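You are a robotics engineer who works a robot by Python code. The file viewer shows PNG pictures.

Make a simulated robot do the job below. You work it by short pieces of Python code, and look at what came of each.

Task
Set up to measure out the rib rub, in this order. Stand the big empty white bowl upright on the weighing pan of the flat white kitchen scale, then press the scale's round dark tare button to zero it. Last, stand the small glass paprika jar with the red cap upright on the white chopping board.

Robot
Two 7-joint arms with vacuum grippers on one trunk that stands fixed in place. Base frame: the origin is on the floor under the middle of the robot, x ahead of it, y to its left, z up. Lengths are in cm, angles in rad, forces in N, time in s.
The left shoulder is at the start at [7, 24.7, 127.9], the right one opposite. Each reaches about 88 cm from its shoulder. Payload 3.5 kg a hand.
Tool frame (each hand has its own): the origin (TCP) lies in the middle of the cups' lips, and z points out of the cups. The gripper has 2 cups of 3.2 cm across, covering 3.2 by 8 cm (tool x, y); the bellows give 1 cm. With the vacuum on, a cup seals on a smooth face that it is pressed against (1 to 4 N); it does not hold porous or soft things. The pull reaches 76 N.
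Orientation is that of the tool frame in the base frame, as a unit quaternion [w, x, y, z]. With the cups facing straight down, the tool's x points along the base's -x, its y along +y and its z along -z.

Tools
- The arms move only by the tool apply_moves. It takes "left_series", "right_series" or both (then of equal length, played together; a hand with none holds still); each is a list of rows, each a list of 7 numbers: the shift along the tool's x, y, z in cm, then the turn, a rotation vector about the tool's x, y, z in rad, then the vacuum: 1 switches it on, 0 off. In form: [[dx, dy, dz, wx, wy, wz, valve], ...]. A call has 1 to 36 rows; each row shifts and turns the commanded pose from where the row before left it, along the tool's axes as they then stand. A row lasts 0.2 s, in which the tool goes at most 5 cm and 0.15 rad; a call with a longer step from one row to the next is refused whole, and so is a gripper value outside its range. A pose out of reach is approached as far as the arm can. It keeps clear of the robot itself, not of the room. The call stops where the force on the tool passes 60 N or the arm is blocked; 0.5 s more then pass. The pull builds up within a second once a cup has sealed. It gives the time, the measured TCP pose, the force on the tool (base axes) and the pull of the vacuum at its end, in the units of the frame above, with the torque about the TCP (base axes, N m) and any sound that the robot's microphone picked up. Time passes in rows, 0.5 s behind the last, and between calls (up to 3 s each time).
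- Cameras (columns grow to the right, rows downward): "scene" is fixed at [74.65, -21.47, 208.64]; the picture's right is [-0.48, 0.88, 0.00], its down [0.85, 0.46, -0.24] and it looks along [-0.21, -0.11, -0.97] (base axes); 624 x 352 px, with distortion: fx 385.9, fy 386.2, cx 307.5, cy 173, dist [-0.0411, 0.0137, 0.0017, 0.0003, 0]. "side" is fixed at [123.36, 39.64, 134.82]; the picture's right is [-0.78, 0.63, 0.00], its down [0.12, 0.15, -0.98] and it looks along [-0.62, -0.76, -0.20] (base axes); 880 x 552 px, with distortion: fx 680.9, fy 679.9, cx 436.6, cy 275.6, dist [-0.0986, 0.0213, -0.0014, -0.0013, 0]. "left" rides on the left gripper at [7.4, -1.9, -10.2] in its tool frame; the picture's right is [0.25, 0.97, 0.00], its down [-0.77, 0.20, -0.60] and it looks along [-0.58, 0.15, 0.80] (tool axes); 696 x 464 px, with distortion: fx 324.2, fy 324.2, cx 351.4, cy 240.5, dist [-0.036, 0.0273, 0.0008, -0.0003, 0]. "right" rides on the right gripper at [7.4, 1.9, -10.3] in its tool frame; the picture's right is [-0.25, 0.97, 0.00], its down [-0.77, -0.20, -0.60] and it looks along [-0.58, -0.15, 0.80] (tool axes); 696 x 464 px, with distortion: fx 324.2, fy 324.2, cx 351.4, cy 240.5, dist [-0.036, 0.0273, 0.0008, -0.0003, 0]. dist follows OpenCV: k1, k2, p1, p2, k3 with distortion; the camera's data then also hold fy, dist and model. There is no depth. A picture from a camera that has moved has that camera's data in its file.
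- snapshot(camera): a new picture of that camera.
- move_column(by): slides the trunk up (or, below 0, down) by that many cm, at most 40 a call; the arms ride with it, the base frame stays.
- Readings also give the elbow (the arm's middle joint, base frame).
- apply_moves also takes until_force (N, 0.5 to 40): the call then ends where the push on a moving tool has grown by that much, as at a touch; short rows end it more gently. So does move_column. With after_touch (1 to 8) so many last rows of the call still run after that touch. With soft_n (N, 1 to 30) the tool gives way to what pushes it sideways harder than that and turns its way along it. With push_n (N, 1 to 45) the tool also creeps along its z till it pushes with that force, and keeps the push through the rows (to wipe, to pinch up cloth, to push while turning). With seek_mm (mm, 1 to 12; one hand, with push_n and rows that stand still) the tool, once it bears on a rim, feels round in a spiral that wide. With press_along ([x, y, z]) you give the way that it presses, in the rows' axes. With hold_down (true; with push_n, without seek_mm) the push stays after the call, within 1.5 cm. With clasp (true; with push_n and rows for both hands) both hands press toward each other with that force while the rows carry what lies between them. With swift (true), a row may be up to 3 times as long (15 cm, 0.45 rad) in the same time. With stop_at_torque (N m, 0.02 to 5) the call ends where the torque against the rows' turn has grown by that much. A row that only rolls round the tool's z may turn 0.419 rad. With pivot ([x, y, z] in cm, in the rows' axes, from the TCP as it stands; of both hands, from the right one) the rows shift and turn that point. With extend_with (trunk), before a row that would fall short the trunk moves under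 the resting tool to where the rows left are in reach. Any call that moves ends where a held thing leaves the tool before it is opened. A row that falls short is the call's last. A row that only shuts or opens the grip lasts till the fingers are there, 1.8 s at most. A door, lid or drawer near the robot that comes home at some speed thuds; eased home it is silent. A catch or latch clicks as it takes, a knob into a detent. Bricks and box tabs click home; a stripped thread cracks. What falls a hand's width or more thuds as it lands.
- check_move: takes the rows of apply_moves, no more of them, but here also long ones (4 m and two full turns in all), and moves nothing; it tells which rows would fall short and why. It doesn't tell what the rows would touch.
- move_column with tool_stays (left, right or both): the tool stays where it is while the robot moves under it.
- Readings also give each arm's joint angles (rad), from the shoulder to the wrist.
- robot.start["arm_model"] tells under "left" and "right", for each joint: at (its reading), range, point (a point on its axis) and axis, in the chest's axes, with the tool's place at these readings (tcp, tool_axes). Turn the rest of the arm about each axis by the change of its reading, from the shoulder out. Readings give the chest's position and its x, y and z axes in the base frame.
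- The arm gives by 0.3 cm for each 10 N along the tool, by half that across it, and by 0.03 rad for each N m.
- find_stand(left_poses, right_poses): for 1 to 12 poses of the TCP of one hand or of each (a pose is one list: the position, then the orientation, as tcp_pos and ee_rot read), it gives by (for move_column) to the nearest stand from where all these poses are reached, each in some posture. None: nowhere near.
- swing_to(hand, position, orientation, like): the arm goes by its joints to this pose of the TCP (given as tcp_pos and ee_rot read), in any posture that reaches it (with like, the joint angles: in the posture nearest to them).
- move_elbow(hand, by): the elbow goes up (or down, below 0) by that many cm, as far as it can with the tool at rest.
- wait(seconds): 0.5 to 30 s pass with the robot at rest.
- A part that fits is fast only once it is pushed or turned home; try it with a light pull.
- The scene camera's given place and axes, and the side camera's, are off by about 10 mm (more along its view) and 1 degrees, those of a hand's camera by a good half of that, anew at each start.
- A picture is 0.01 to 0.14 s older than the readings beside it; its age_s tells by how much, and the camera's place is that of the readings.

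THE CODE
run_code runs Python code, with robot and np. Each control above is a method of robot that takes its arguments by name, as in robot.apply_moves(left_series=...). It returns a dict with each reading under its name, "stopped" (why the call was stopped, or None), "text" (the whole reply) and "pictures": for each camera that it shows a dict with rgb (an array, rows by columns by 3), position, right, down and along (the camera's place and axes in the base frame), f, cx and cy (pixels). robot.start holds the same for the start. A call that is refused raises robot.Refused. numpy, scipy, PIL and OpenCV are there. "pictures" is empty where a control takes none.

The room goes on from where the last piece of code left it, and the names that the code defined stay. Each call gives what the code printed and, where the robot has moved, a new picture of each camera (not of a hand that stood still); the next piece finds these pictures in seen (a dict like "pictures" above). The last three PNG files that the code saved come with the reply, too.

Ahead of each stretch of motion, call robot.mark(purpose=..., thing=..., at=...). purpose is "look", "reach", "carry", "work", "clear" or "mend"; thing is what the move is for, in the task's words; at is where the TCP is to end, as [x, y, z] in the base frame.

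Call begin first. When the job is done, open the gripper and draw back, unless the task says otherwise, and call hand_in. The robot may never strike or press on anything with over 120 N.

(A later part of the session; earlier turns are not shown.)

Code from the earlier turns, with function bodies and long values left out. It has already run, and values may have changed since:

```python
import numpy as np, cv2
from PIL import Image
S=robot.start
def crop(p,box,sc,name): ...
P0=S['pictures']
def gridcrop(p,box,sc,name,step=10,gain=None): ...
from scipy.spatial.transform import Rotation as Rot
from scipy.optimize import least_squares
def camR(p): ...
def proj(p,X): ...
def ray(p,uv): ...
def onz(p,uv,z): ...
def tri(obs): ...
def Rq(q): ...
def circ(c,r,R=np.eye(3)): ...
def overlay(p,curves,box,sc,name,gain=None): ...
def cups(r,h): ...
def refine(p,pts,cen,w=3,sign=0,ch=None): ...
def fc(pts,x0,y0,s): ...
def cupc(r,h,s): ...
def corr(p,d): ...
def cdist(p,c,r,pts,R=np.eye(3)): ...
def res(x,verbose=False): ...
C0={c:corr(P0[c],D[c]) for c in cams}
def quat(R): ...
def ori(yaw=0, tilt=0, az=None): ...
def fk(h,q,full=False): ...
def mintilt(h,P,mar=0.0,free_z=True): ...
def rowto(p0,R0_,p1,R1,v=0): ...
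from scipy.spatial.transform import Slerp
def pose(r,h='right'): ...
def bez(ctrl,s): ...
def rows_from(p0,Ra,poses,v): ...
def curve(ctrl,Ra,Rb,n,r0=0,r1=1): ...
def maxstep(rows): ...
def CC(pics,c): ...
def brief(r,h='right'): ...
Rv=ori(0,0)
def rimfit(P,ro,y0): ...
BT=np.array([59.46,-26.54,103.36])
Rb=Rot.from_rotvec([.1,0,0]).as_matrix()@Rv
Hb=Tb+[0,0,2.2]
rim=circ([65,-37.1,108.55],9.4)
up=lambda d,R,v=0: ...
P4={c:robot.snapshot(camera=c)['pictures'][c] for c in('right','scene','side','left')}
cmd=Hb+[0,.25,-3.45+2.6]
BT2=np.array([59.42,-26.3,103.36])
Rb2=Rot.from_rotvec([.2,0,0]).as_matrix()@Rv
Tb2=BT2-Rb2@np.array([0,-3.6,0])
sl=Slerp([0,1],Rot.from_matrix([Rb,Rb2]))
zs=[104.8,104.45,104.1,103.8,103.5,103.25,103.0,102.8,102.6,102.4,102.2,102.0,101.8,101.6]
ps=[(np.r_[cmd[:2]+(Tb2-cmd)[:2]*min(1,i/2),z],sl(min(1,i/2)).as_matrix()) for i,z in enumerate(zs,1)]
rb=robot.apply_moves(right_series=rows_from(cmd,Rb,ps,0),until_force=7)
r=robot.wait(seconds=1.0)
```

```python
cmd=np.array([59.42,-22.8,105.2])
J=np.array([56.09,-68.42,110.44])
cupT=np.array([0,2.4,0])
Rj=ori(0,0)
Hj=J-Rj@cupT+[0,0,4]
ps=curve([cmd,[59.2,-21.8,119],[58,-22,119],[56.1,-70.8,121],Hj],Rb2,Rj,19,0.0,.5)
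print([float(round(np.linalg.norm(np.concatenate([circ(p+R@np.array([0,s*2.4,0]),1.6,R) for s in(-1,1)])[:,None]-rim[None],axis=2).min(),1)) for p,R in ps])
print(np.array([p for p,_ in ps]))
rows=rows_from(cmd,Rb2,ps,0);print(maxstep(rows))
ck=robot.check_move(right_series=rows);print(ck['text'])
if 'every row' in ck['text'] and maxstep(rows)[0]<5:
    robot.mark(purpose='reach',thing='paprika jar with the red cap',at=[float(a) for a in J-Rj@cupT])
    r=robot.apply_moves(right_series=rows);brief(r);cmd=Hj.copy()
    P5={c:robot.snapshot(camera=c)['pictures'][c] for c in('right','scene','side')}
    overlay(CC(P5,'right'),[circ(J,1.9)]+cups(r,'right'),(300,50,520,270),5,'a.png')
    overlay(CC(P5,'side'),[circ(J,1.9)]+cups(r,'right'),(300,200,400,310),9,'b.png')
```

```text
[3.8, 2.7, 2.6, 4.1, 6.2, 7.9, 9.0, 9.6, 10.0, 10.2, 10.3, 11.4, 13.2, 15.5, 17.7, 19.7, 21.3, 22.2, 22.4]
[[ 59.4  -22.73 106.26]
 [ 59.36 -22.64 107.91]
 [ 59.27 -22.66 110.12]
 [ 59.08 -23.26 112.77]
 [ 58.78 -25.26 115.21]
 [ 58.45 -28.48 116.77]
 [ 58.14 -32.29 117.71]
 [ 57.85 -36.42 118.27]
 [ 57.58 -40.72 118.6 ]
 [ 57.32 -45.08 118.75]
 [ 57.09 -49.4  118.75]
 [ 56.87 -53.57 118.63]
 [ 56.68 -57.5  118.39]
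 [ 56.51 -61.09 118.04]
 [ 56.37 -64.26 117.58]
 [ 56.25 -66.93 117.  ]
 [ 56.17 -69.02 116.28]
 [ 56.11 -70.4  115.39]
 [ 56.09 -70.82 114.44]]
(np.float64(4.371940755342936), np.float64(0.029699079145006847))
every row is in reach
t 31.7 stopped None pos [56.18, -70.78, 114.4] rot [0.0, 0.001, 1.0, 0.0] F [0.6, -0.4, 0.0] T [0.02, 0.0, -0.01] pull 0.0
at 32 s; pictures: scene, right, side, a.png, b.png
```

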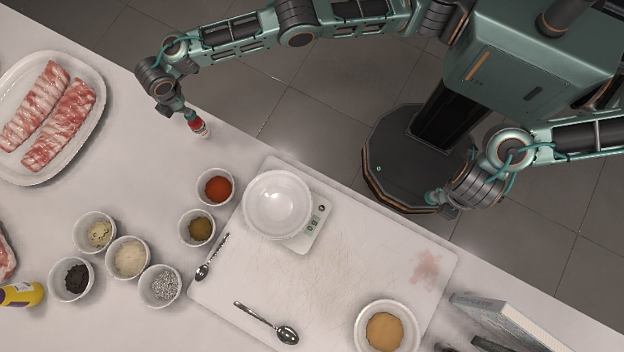

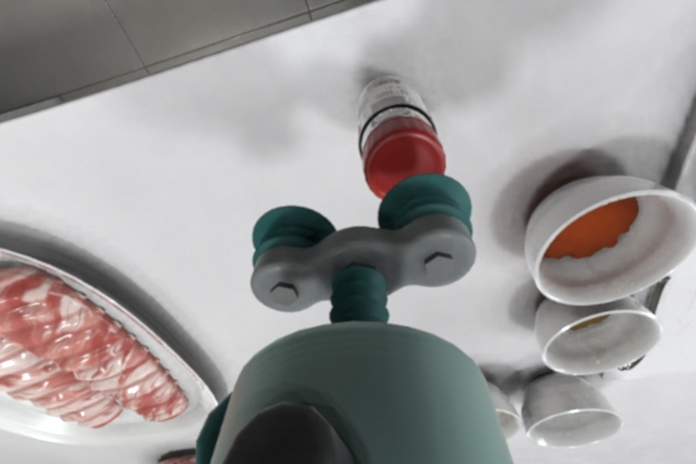

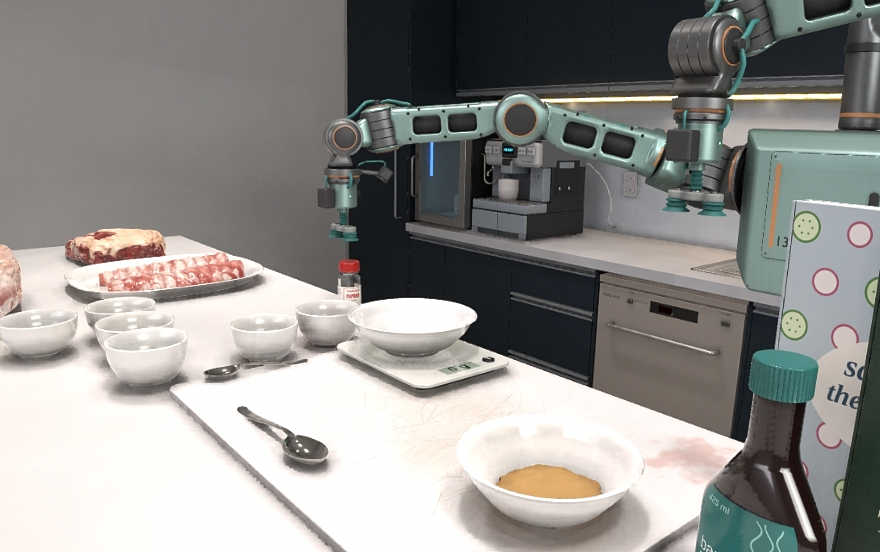

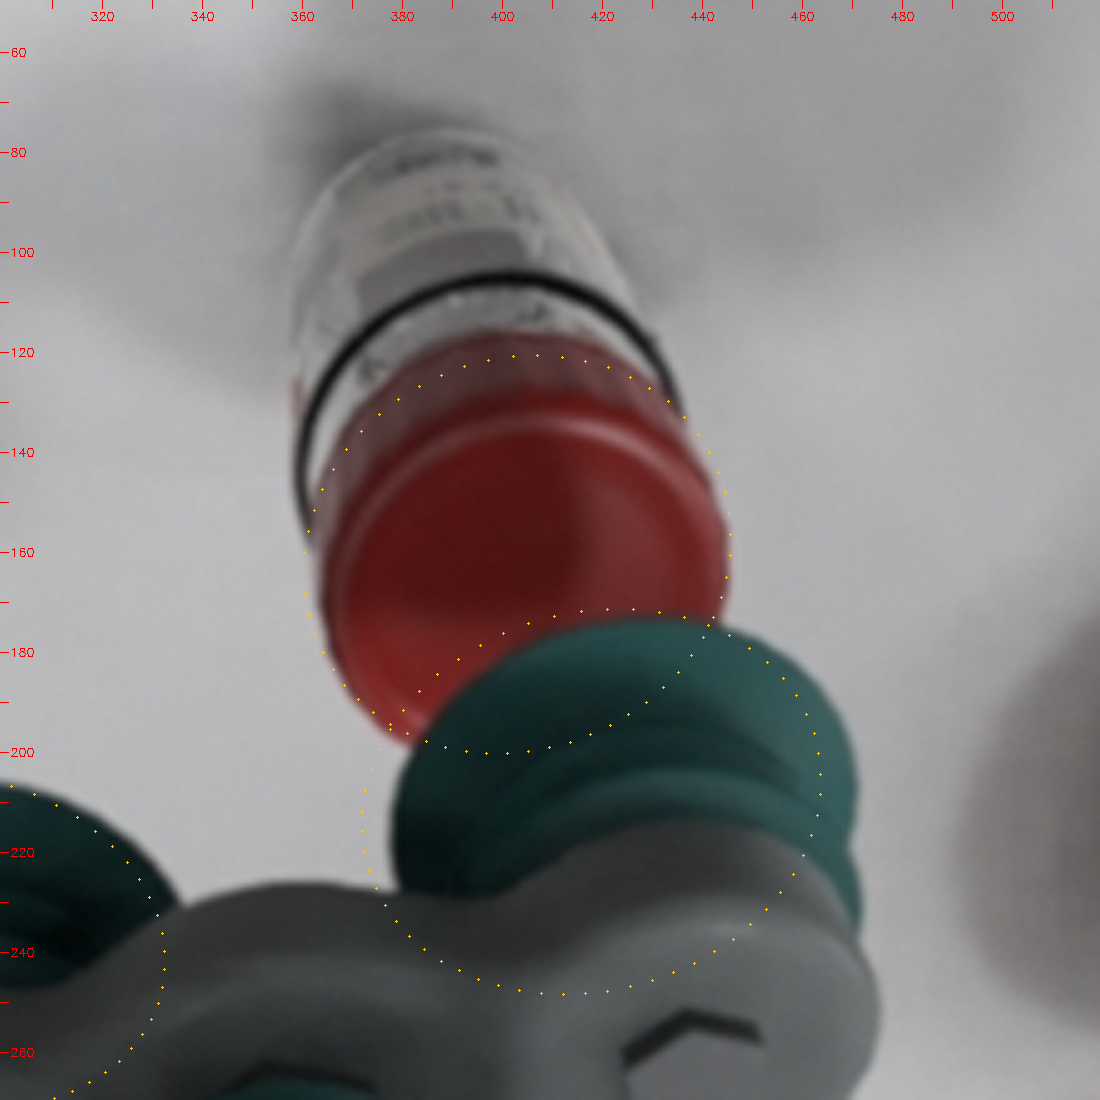

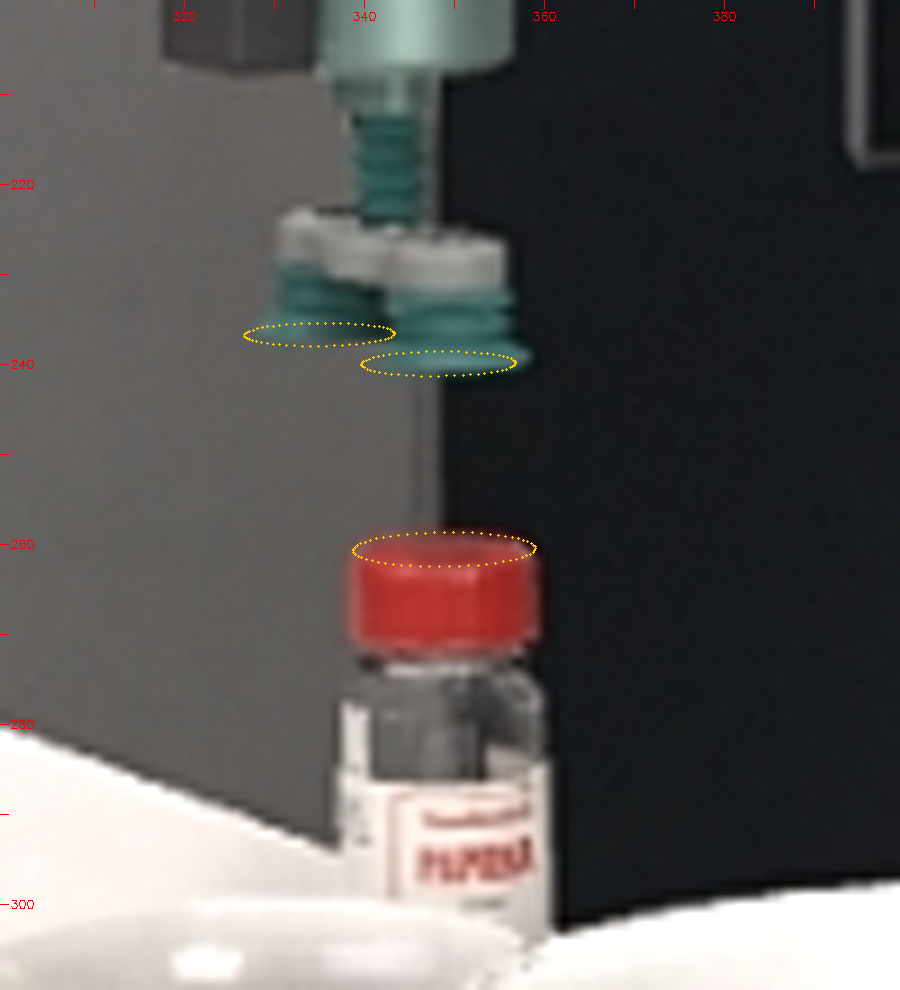

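```python
pS,RS=pose(S)
def toolcam(pic):
    q=dict(pic);c=C0['right'];q['position']=RS.T@(c['position']-pS)
    for k in('right','down','along'): q[k]=RS.T@c[k]
    return q
tc=toolcam(P5['right'])
edge=fc([(324,620),(335,675),(365,718),(400,742),(728,570),(722,530),(724,605)],300,50,5)
edge_r=refine(P5['right'],edge,np.array([404,166.]),w=2,sign=1,ch=[0,1,0]);print(edge_r-edge)
top=fc([(340,535),(400,462),(470,420),(545,405),(620,418),(680,460)],300,50,5)
for z in(3.8,4.0,4.2,4.4):
    s=least_squares(lambda y:np.r_[cdist(tc,[y[0],y[1],z],y[2],edge_r),.5*cdist(tc,[y[0],y[1],z],y[2],top)],[0,2.4,1.9]);print(z,s.x,s.fun)
overlay(tc,[circ([s.x[0],s.x[1],4.4],s.x[2]),circ([0,2.4,0],1.6)],(300,50,520,270),4,'a.png')
gridcrop(P5['scene'],(165,90,225,150),14,'b.png')
gridcrop(P5['side'],(325,222,375,282),16,'c.png',gain=(0,160))
```

```text
[[-0.2   0.04]
 [ 0.72 -0.35]
 [ 0.61 -0.52]
 [-0.06  0.08]
 [ 0.2  -0.01]
 [ 0.97 -0.25]
 [ 0.    0.  ]]
3.8 [-0.06  2.18  1.79] [-0.53 -0.12  0.2   0.23  0.02 -0.72  0.41 -0.02  0.43  0.29  0.11  0.03  0.28]
4.0 [-0.16  2.19  1.82] [-0.53 -0.12  0.2   0.23  0.02 -0.72  0.41 -0.02  0.43  0.29  0.11  0.03  0.28]
4.2 [-0.26  2.19  1.84] [-0.53 -0.12  0.2   0.23  0.02 -0.72  0.41 -0.02  0.43  0.29  0.11  0.03  0.28]
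4.4 [-0.36  2.2   1.87] [-0.53 -0.12  0.2   0.23  0.02 -0.72  0.41 -0.02  0.43  0.29  0.11  0.03  0.28]
at 32 s; pictures: a.png, b.png, c.png
```

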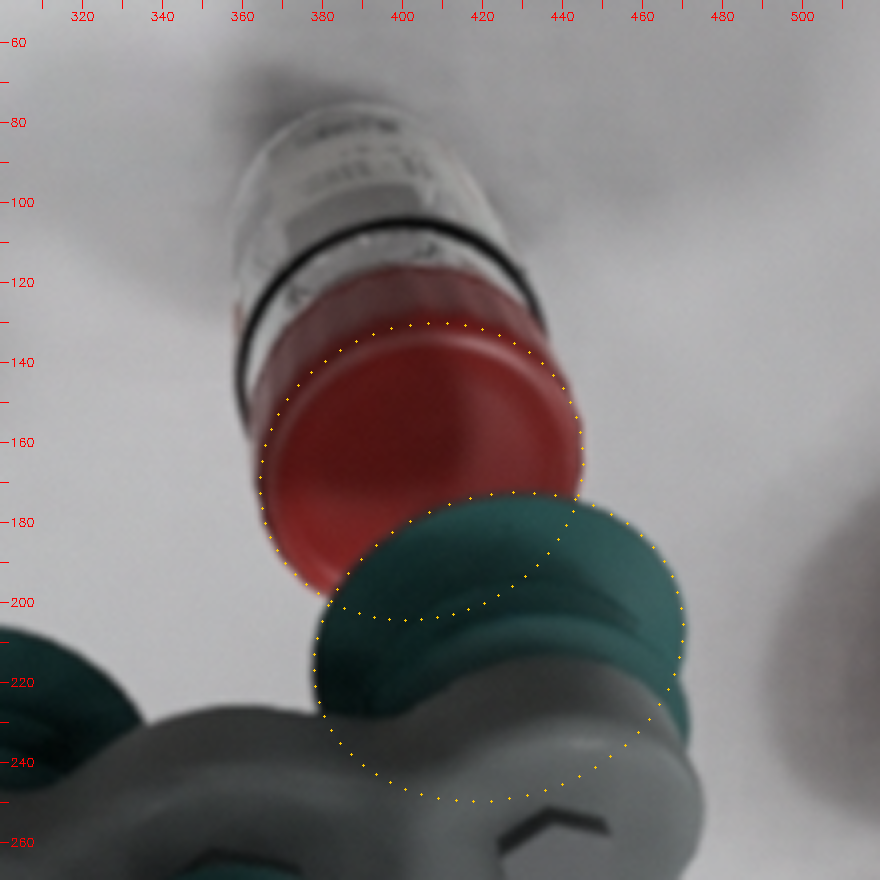

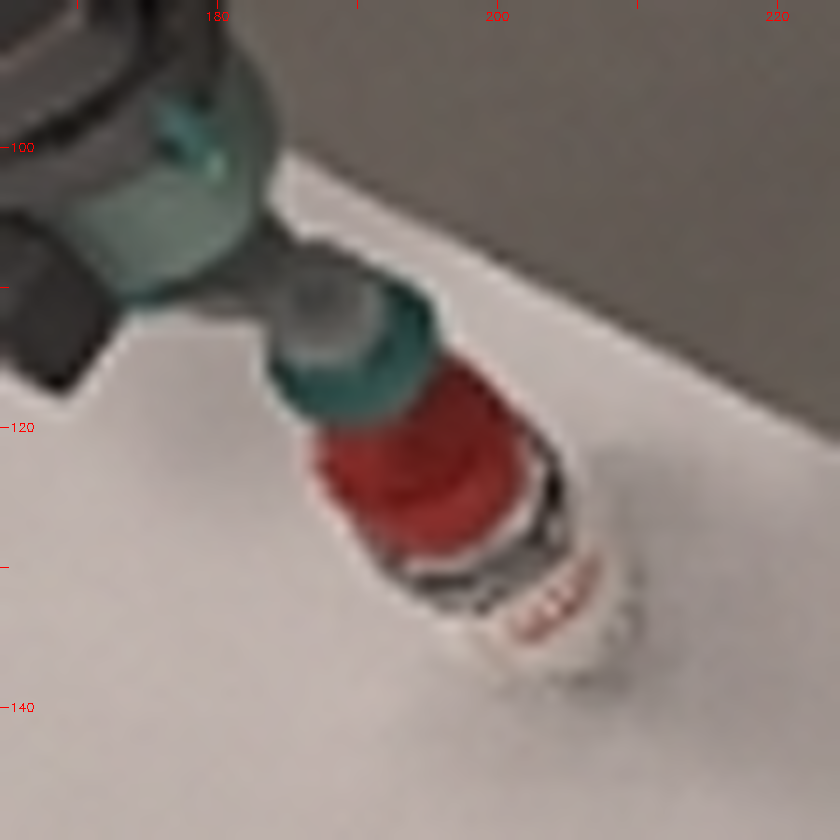

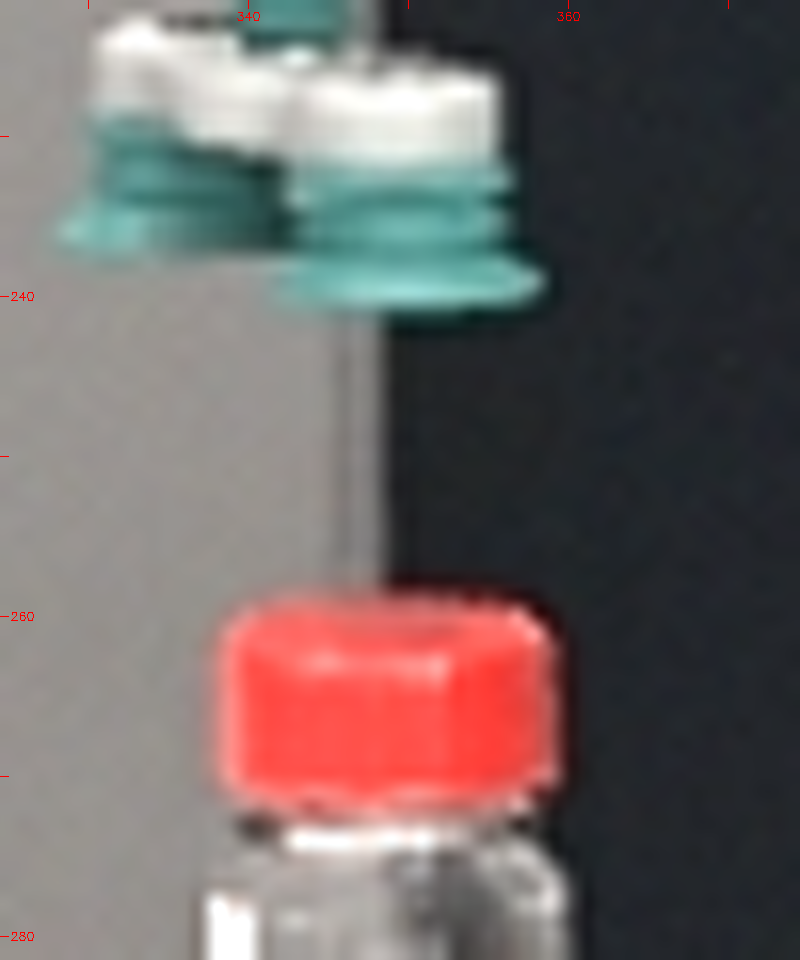

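```python
off=np.array([.28,-.22,0])
ps=[(cmd+off*min(1,i/3)+[0,0,-dz],Rj) for i,dz in enumerate([.5,1,1.5,2,2.5,3,3.4,3.75,4.0,4.2,4.4,4.55,4.7,4.85,5.0,5.15],1)]
robot.mark(purpose='reach',thing='paprika jar with the red cap',at=[float(a) for a in cmd+off+[0,0,-4.4]])
r=robot.apply_moves(right_series=rows_from(cmd,Rj,ps,1),until_force=2.8);brief(r)
P6={c:robot.snapshot(camera=c)['pictures'][c] for c in('right','scene','side')}
gridcrop(P6['side'],(300,200,400,310),9,'b.png')
```

```text
t 34.5 stopped stopped in row 11 (right hand): the force on the tool changed by as much as was asked; the commanded pose now lies on the row's line, as far along as the tool got pos [56.22, -70.88, 110.28] rot [0.0, 0.001, 1.0, 0.017] F [0.0, -0.2, -0.6] T [0.77, 0.0, 0.03] pull 38.2
at 35 s; pictures: scene, right, side, b.png
```

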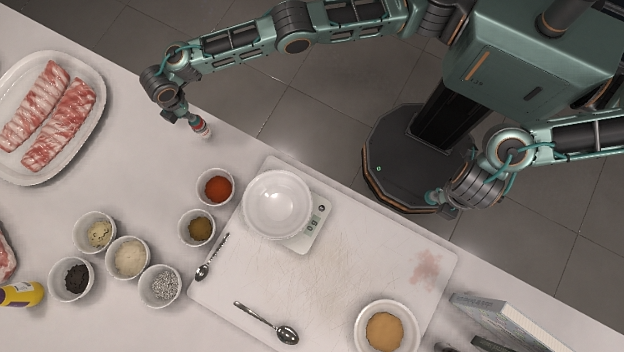

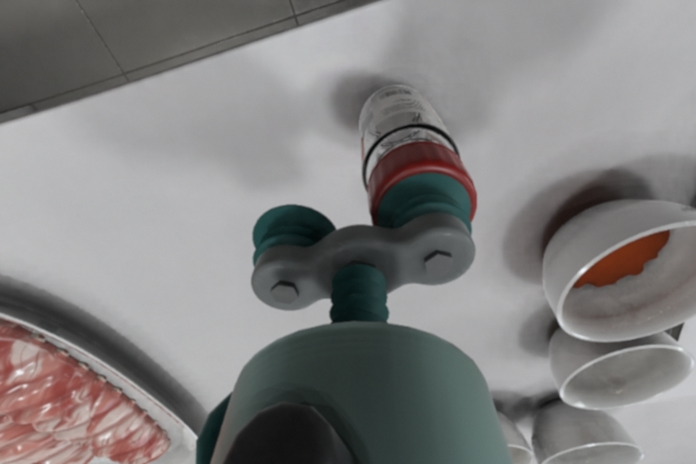

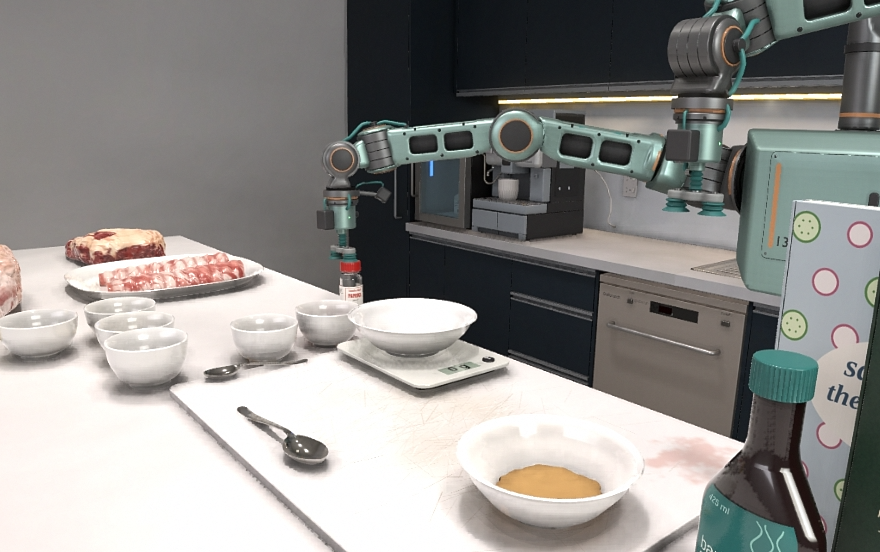

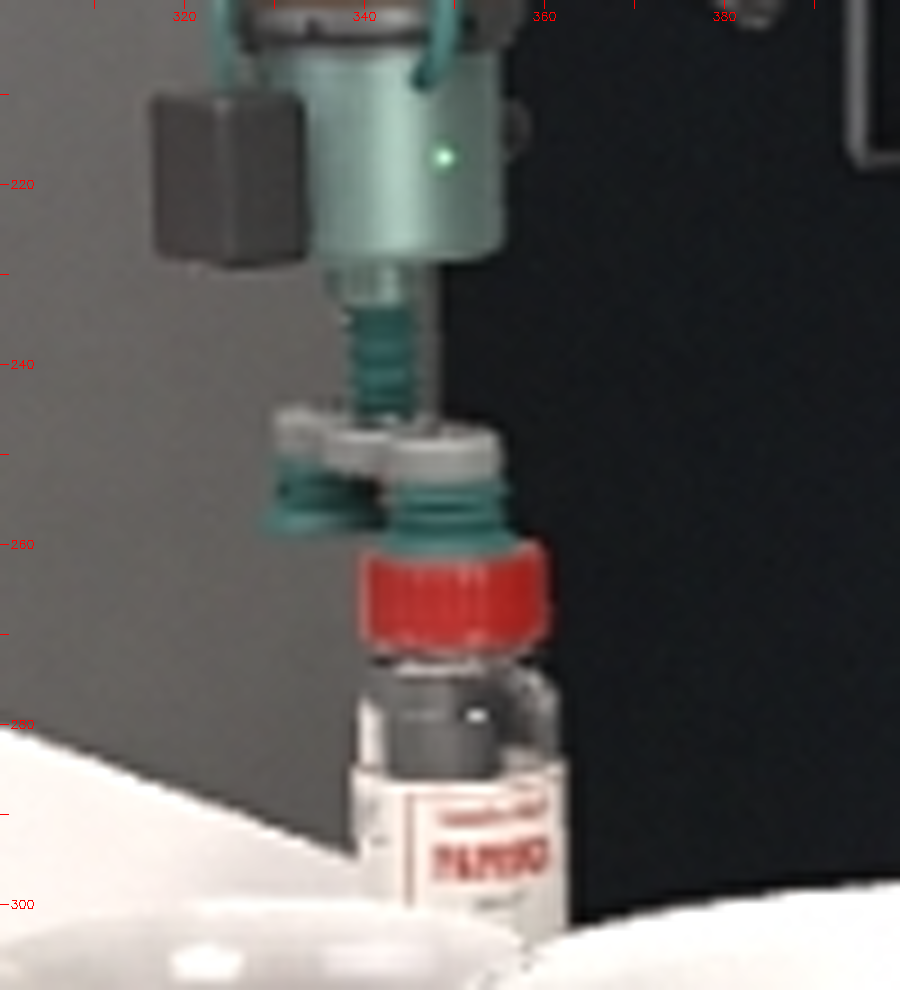

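```python
cmd=Hj+off+[0,0,-4.2]
Rc=Rot.from_rotvec([-.03,0,0]).as_matrix()@Rj
Hp=np.array([64.5,-17.4,113.4])
ps=curve([cmd,cmd+[0,0,15],[57.5,-66,124],[64,-20,126],Hp+[0,0,13],Hp],Rj,Rc,24,0.1,.6)
def jarpts(p,R): return np.concatenate([circ(p+R@np.array([0,2.4,z]),2.2,R) for z in(10.4,8,6)])
cl=[float(round(np.linalg.norm(jarpts(p,R)[:,None]-rim[None],axis=2).min(),1)) for p,R in ps];print(cl)
print(np.array([p for p,_ in ps]))
rows=rows_from(cmd,Rj,ps,1);print(maxstep(rows))
ck=robot.check_move(right_series=rows);print(ck['text'])
if 'every row' in ck['text'] and maxstep(rows)[0]<5 and min(cl)>2.5:
    robot.mark(purpose='carry',thing='paprika jar with the red cap',at=[64.5,-17.4,111.5])
    r=robot.apply_moves(right_series=rows);brief(r);cmd=Hp.copy()
    P7={c:robot.snapshot(camera=c)['pictures'][c] for c in('right','scene','side')}
    pp,RR=pose(r);cj=pp+RR@cupT
    overlay(CC(P7,'side'),[circ(cj,1.9),circ([cj[0],cj[1],101.2],2.2),circ(cj-[0,0,10.3],2.2)],(440,250,570,410),7,'b.png')
```

```text
[21.4, 21.1, 20.8, 20.2, 18.9, 16.7, 14.0, 11.0, 8.0, 5.7, 5.1, 5.4, 6.2, 6.3, 5.3, 5.1, 5.0, 6.3, 7.9, 9.2, 10.0, 10.2, 10.3, 10.4]
[[ 56.37 -71.03 111.18]
 [ 56.38 -70.97 112.55]
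 [ 56.42 -70.77 114.33]
 [ 56.53 -70.17 116.45]
 [ 56.76 -68.81 118.62]
 [ 57.13 -66.53 120.42]
 [ 57.59 -63.6  121.71]
 [ 58.11 -60.24 122.64]
 [ 58.66 -56.61 123.31]
 [ 59.24 -52.78 123.8 ]
 [ 59.83 -48.82 124.15]
 [ 60.43 -44.79 124.38]
 [ 61.03 -40.76 124.5 ]
 [ 61.62 -36.78 124.51]
 [ 62.19 -32.92 124.39]
 [ 62.73 -29.23 124.11]
 [ 63.24 -25.79 123.61]
 [ 63.7  -22.68 122.79]
 [ 64.09 -20.1  121.47]
 [ 64.34 -18.41 119.56]
 [ 64.45 -17.68 117.49]
 [ 64.49 -17.46 115.71]
 [ 64.5  -17.41 114.34]
 [ 64.5  -17.4  113.4 ]]
(np.float64(4.077527769641025), np.float64(0.0035618393249511695))
every row is in reach
t 39.8 stopped None pos [64.74, -17.33, 113.52] rot [0.0, -0.001, 1.0, -0.013] F [-0.7, 0.4, -0.4] T [0.78, 0.02, 0.02] pull 37.6
at 40 s; pictures: scene, right, side, b.png
```

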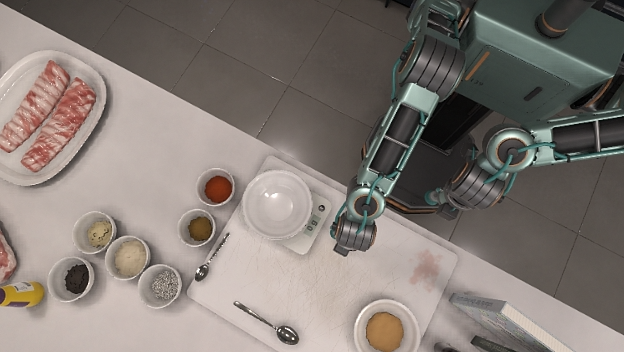

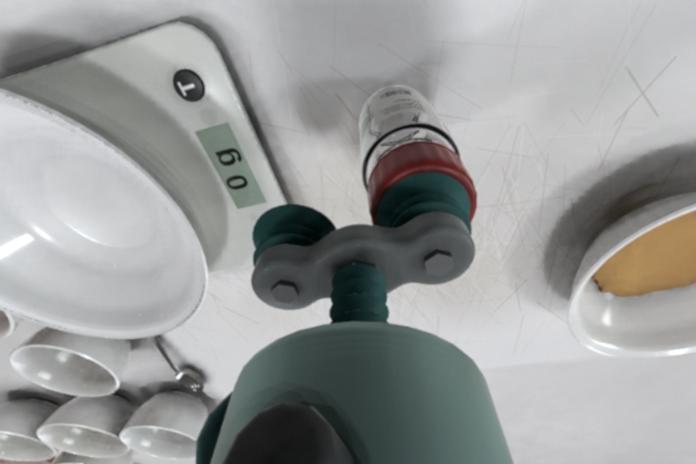

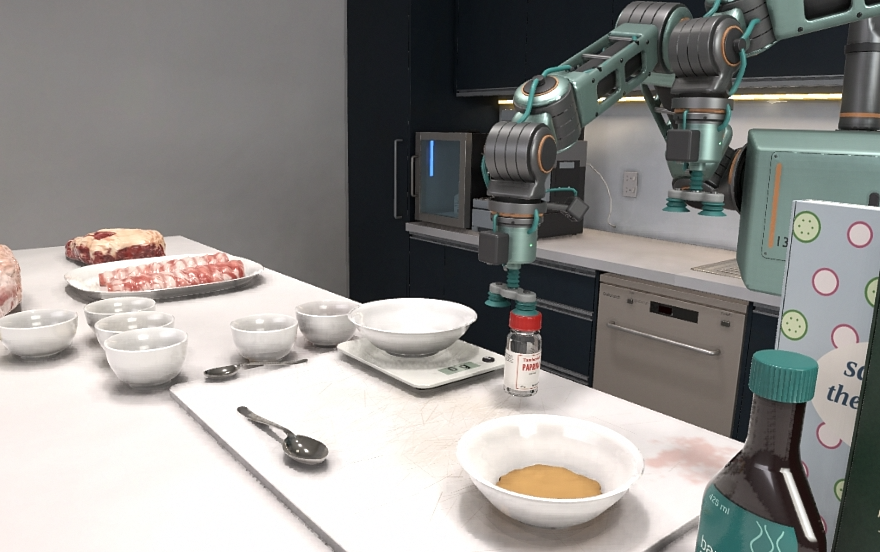

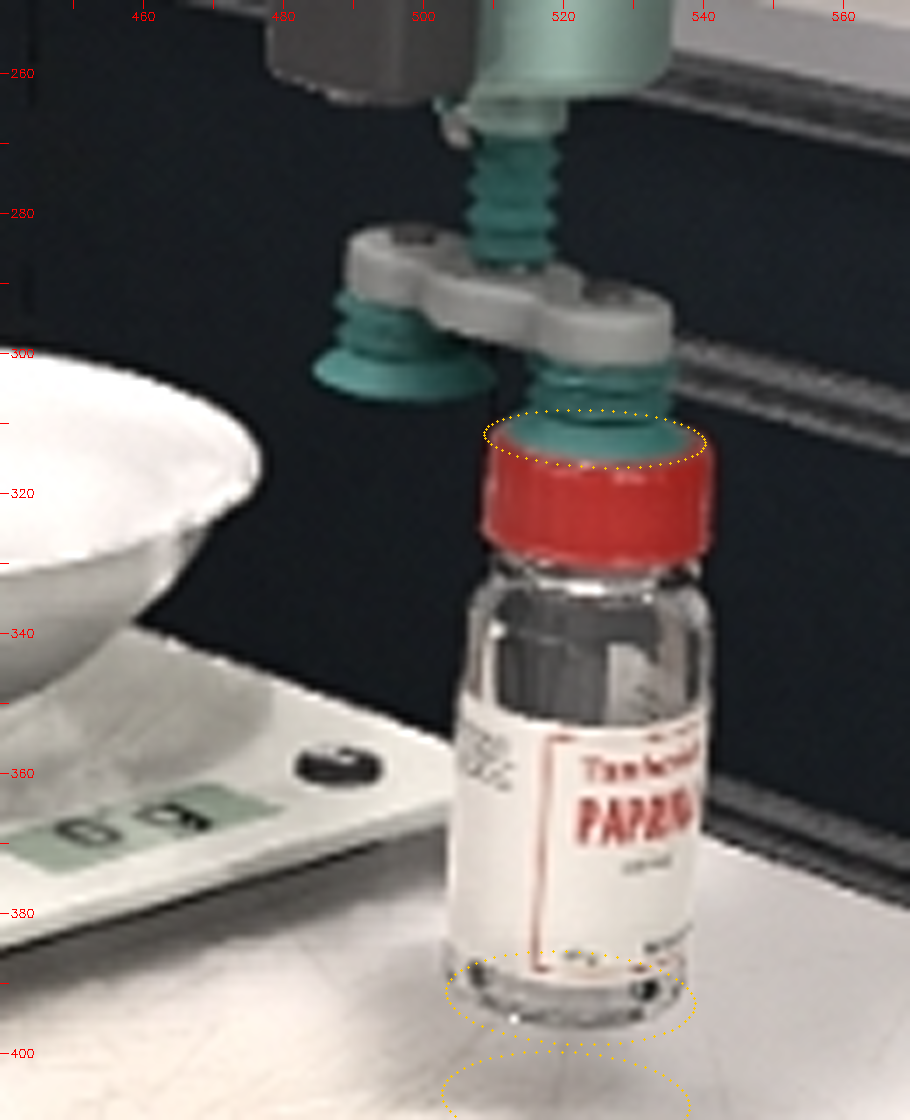

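```python
Rd=Rot.from_rotvec([.025,0,0]).as_matrix()@Rc
sl=Slerp([0,1],Rot.from_matrix([Rc,Rd]))
ps=[(cmd+[0,0,-dz],sl(min(1,i/3)).as_matrix()) for i,dz in enumerate([.45,.9,1.3,1.6,1.85,2.05,2.25,2.45,2.6,2.75,2.9,3.05,3.2,3.35,3.5],1)]
r=robot.apply_moves(right_series=rows_from(cmd,Rc,ps,1),until_force=2.8);brief(r)
P8={c:robot.snapshot(camera=c)['pictures'][c] for c in('side',)}
pp,RR=pose(r);cj=pp+RR@cupT
overlay(CC(P8,'side'),[circ(cj,1.9),circ([cj[0],cj[1],101.2],2.1)],(440,265,570,425),7,'b.png')
```

```text
t 41.8 stopped stopped in row 8 (right hand): the force on the tool changed by as much as was asked; the commanded pose now lies on the row's line, as far along as the tool got pos [64.72, -17.37, 111.68] rot [0.0, -0.001, 1.0, -0.003] F [0.7, 0.2, 0.3] T [0.84, 0.0, 0.02] pull 37.6
at 42 s; pictures: scene, right, side, b.png
```

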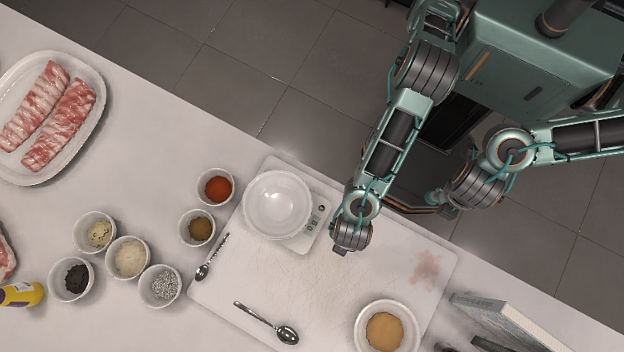

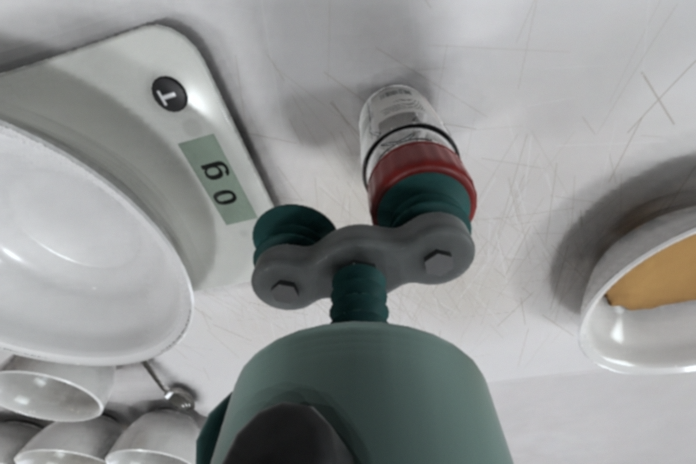

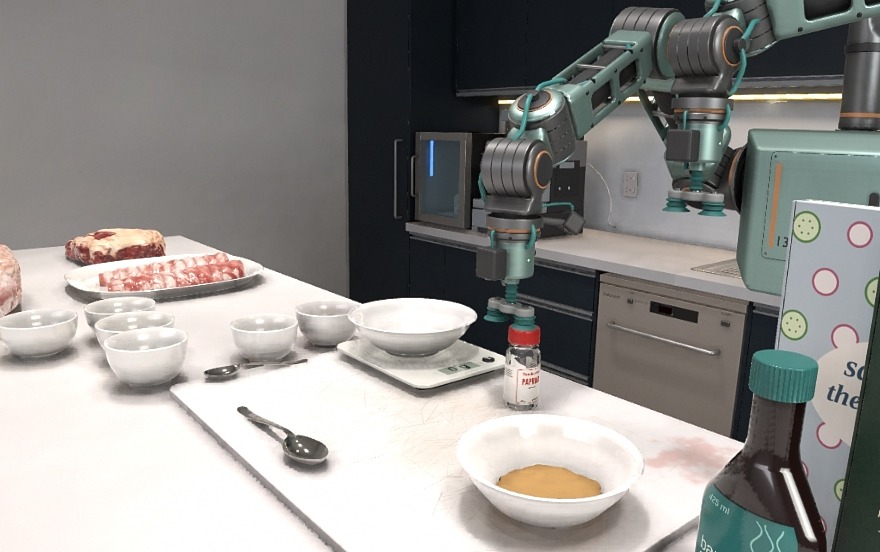

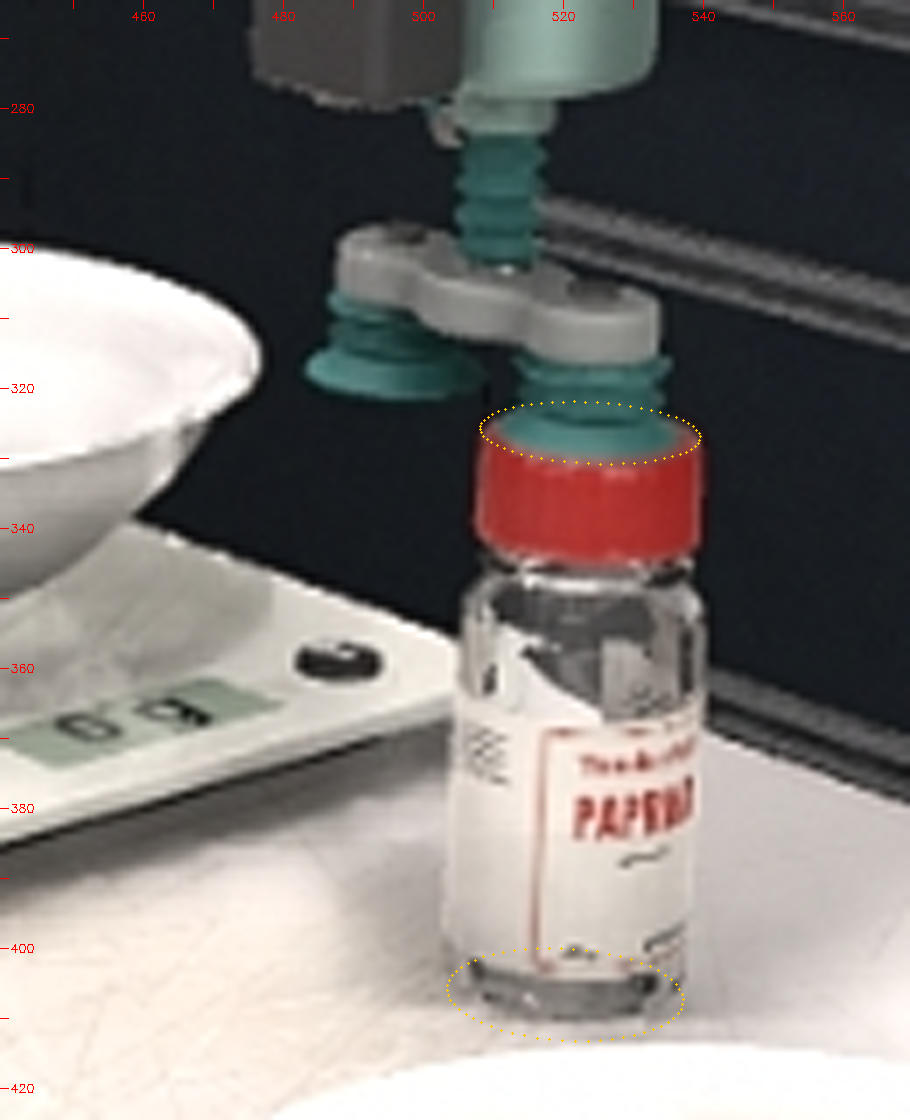

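```python
cmd=np.array([64.5,-17.4,111.55])
E=np.array([56,-27,125.])
robot.mark(purpose='clear',thing='paprika jar with the red cap',at=[float(a) for a in E])
r=robot.apply_moves(right_series=[[0,0,0,0,0,0,0]]*2);brief(r)
if r['right_pull']<1:
    ps=curve([cmd,cmd+[0,0,9],cmd+[-1,-1,12],E],Rd,Rj,10)
    rows=rows_from(cmd,Rd,ps,0);print(maxstep(rows))
    r=robot.apply_moves(right_series=rows);brief(r)
P9={c:robot.snapshot(camera=c)['pictures'][c] for c in('side','scene','left')}
gridcrop(P9['side'],(320,270,580,430),5,'a.png')
Image.fromarray(P9['left']['rgb']).save('b.png')
a=np.concatenate([P0['scene']['rgb'],P9['scene']['rgb']],0);Image.fromarray(a).resize((1248,1408),Image.LANCZOS).save('c.png')
```

```text
t 42.9 stopped None pos [64.5, -17.27, 111.64] rot [0.0, -0.001, 1.0, -0.003] F [-0.7, -0.5, 0.5] T [-0.04, -0.01, 0.01] pull 0.0
(np.float64(3.030568179647338), np.float64(0.0007044068644530263))
t 45.3 stopped None pos [55.95, -26.9, 124.97] rot [0.002, -0.001, 1.0, 0.0] F [-0.7, 0.2, 0.4] T [0.01, 0.0, -0.01] pull 0.1
at 45 s; pictures: scene, right, side, a.png, b.png, c.png
```

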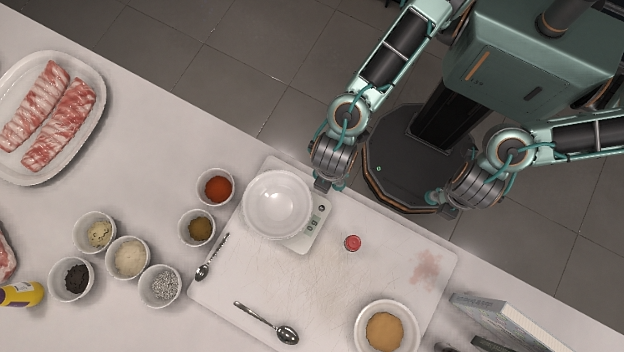

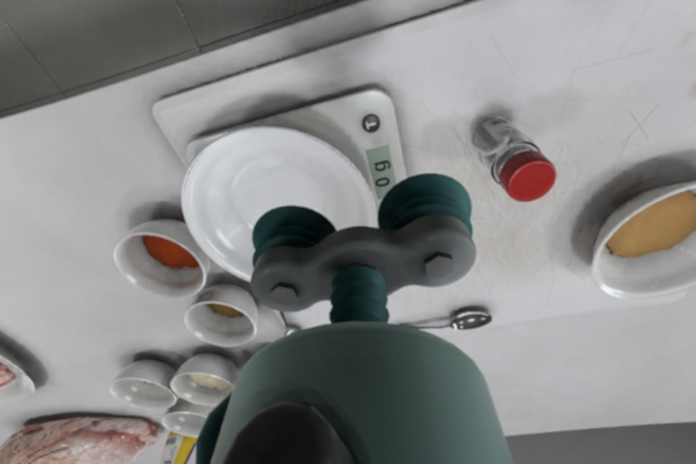

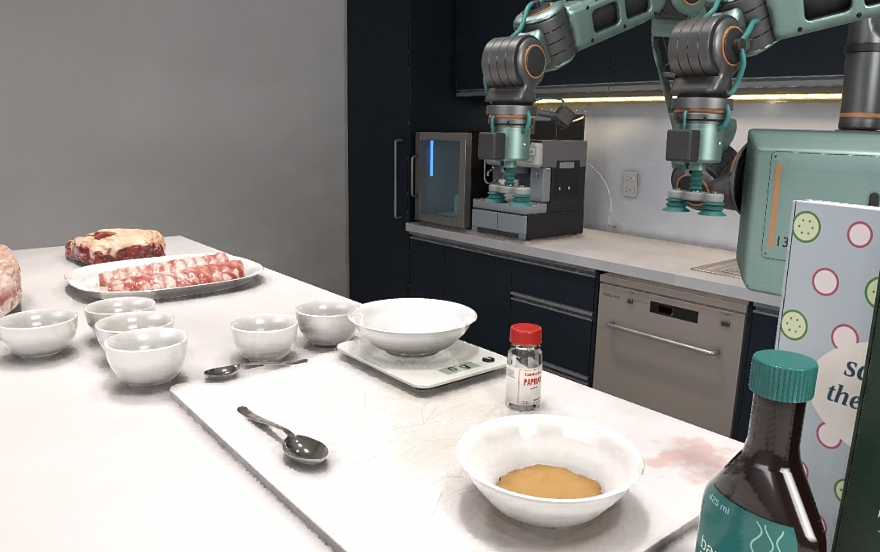

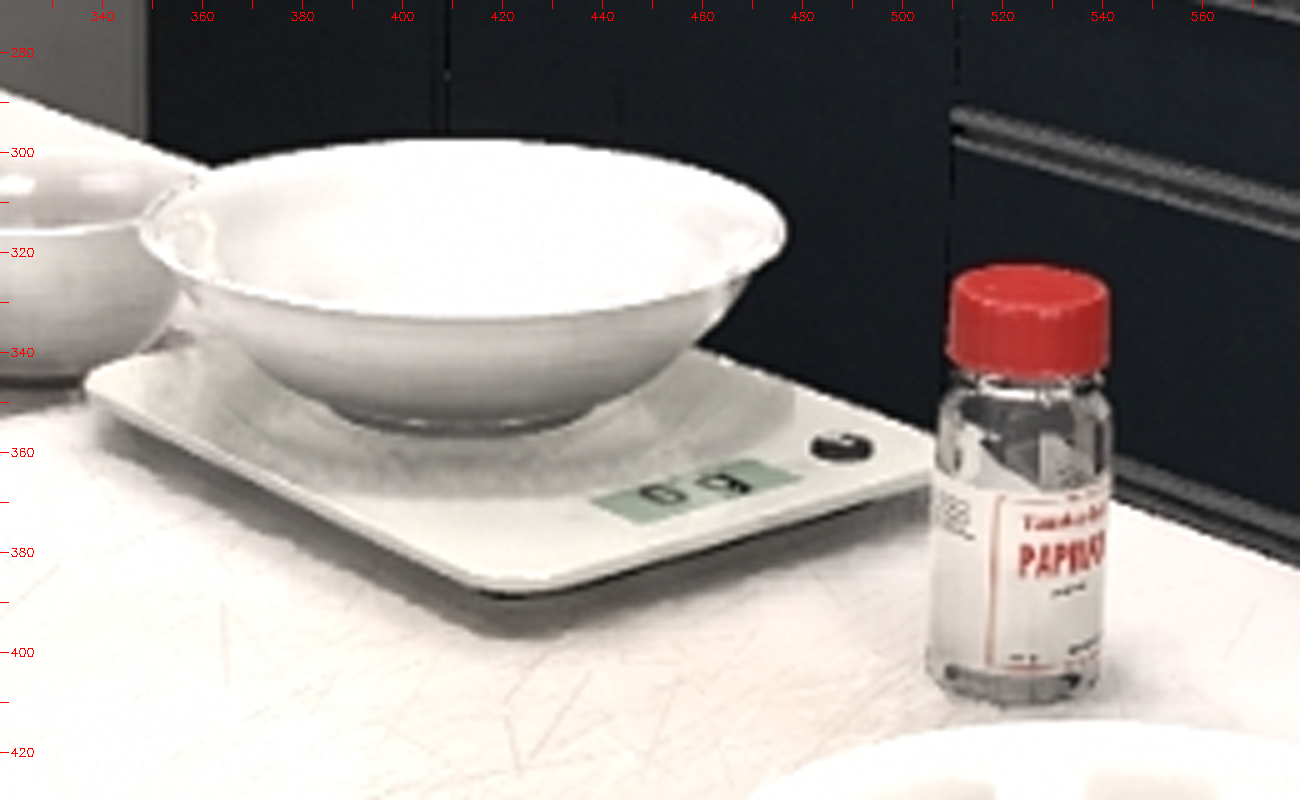

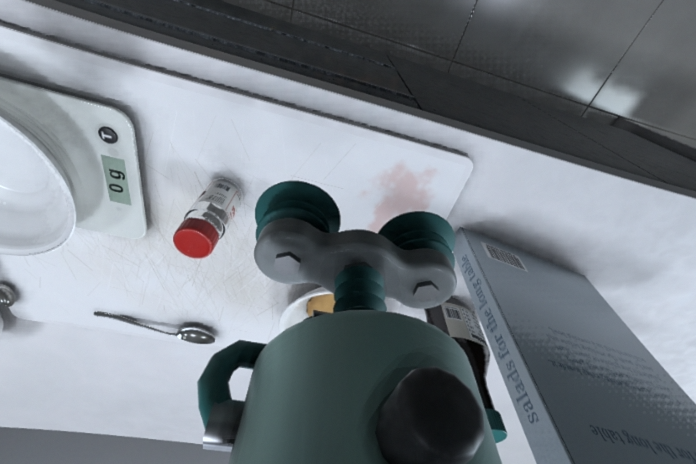

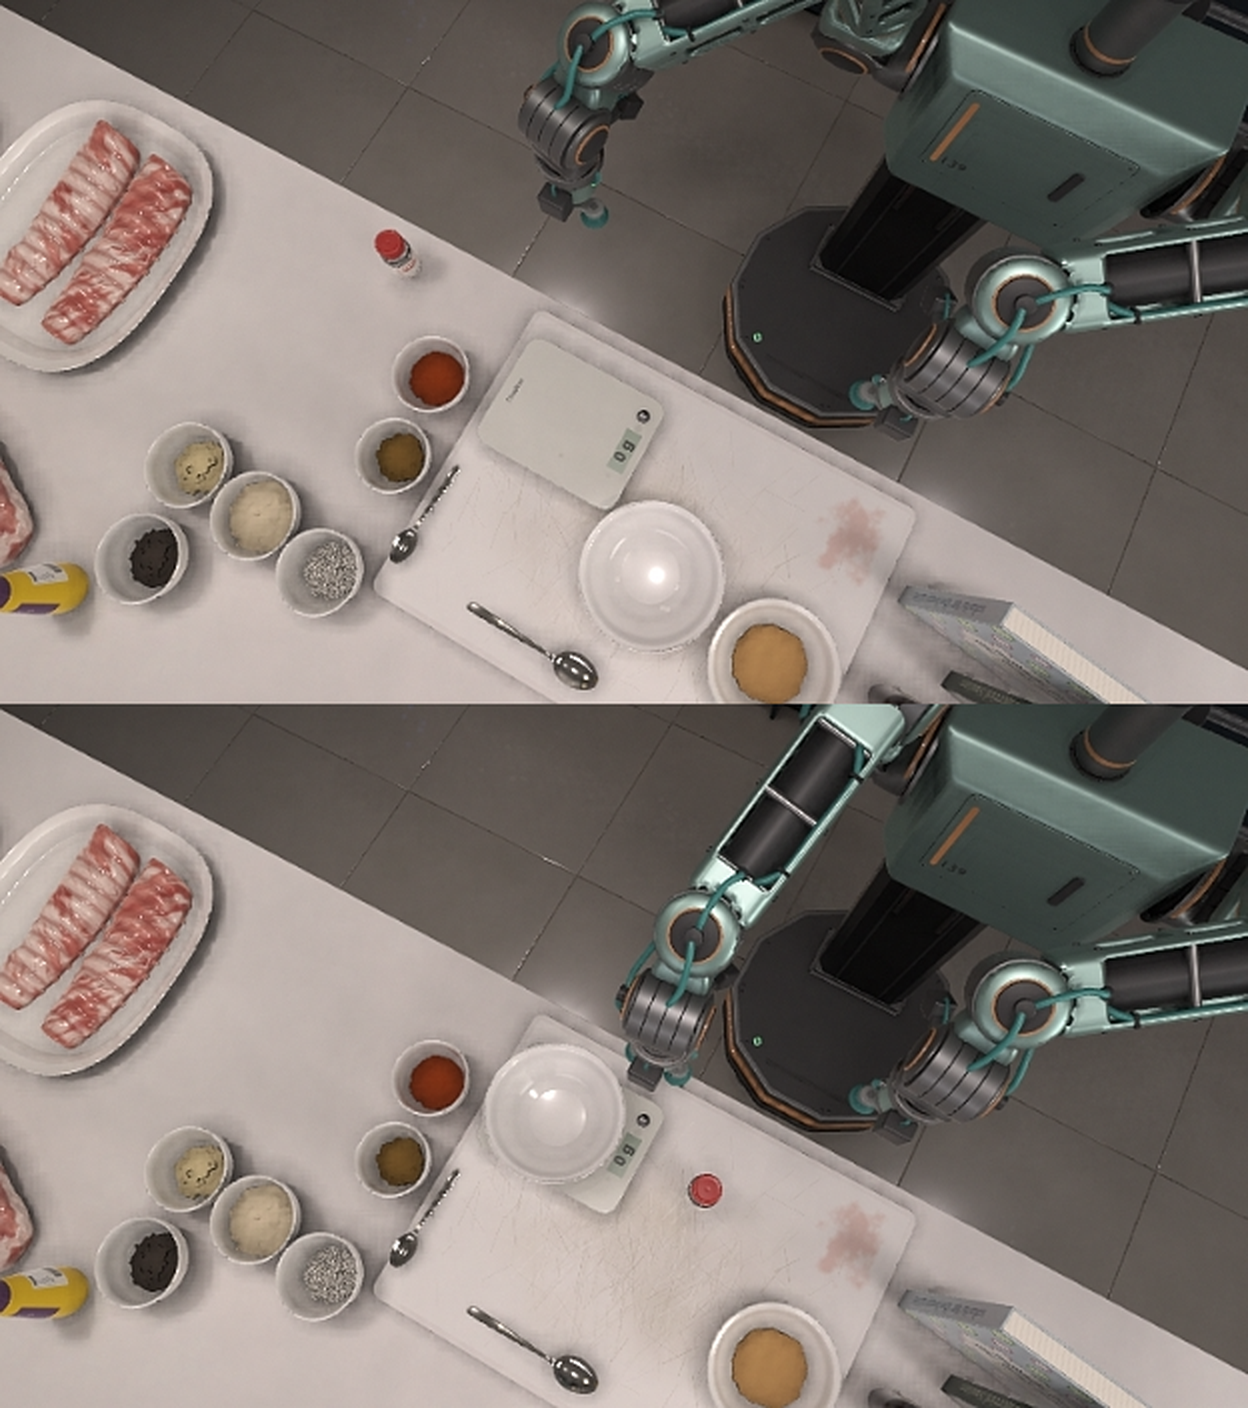

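Request:
hand_in()

```text
Handed in.
```

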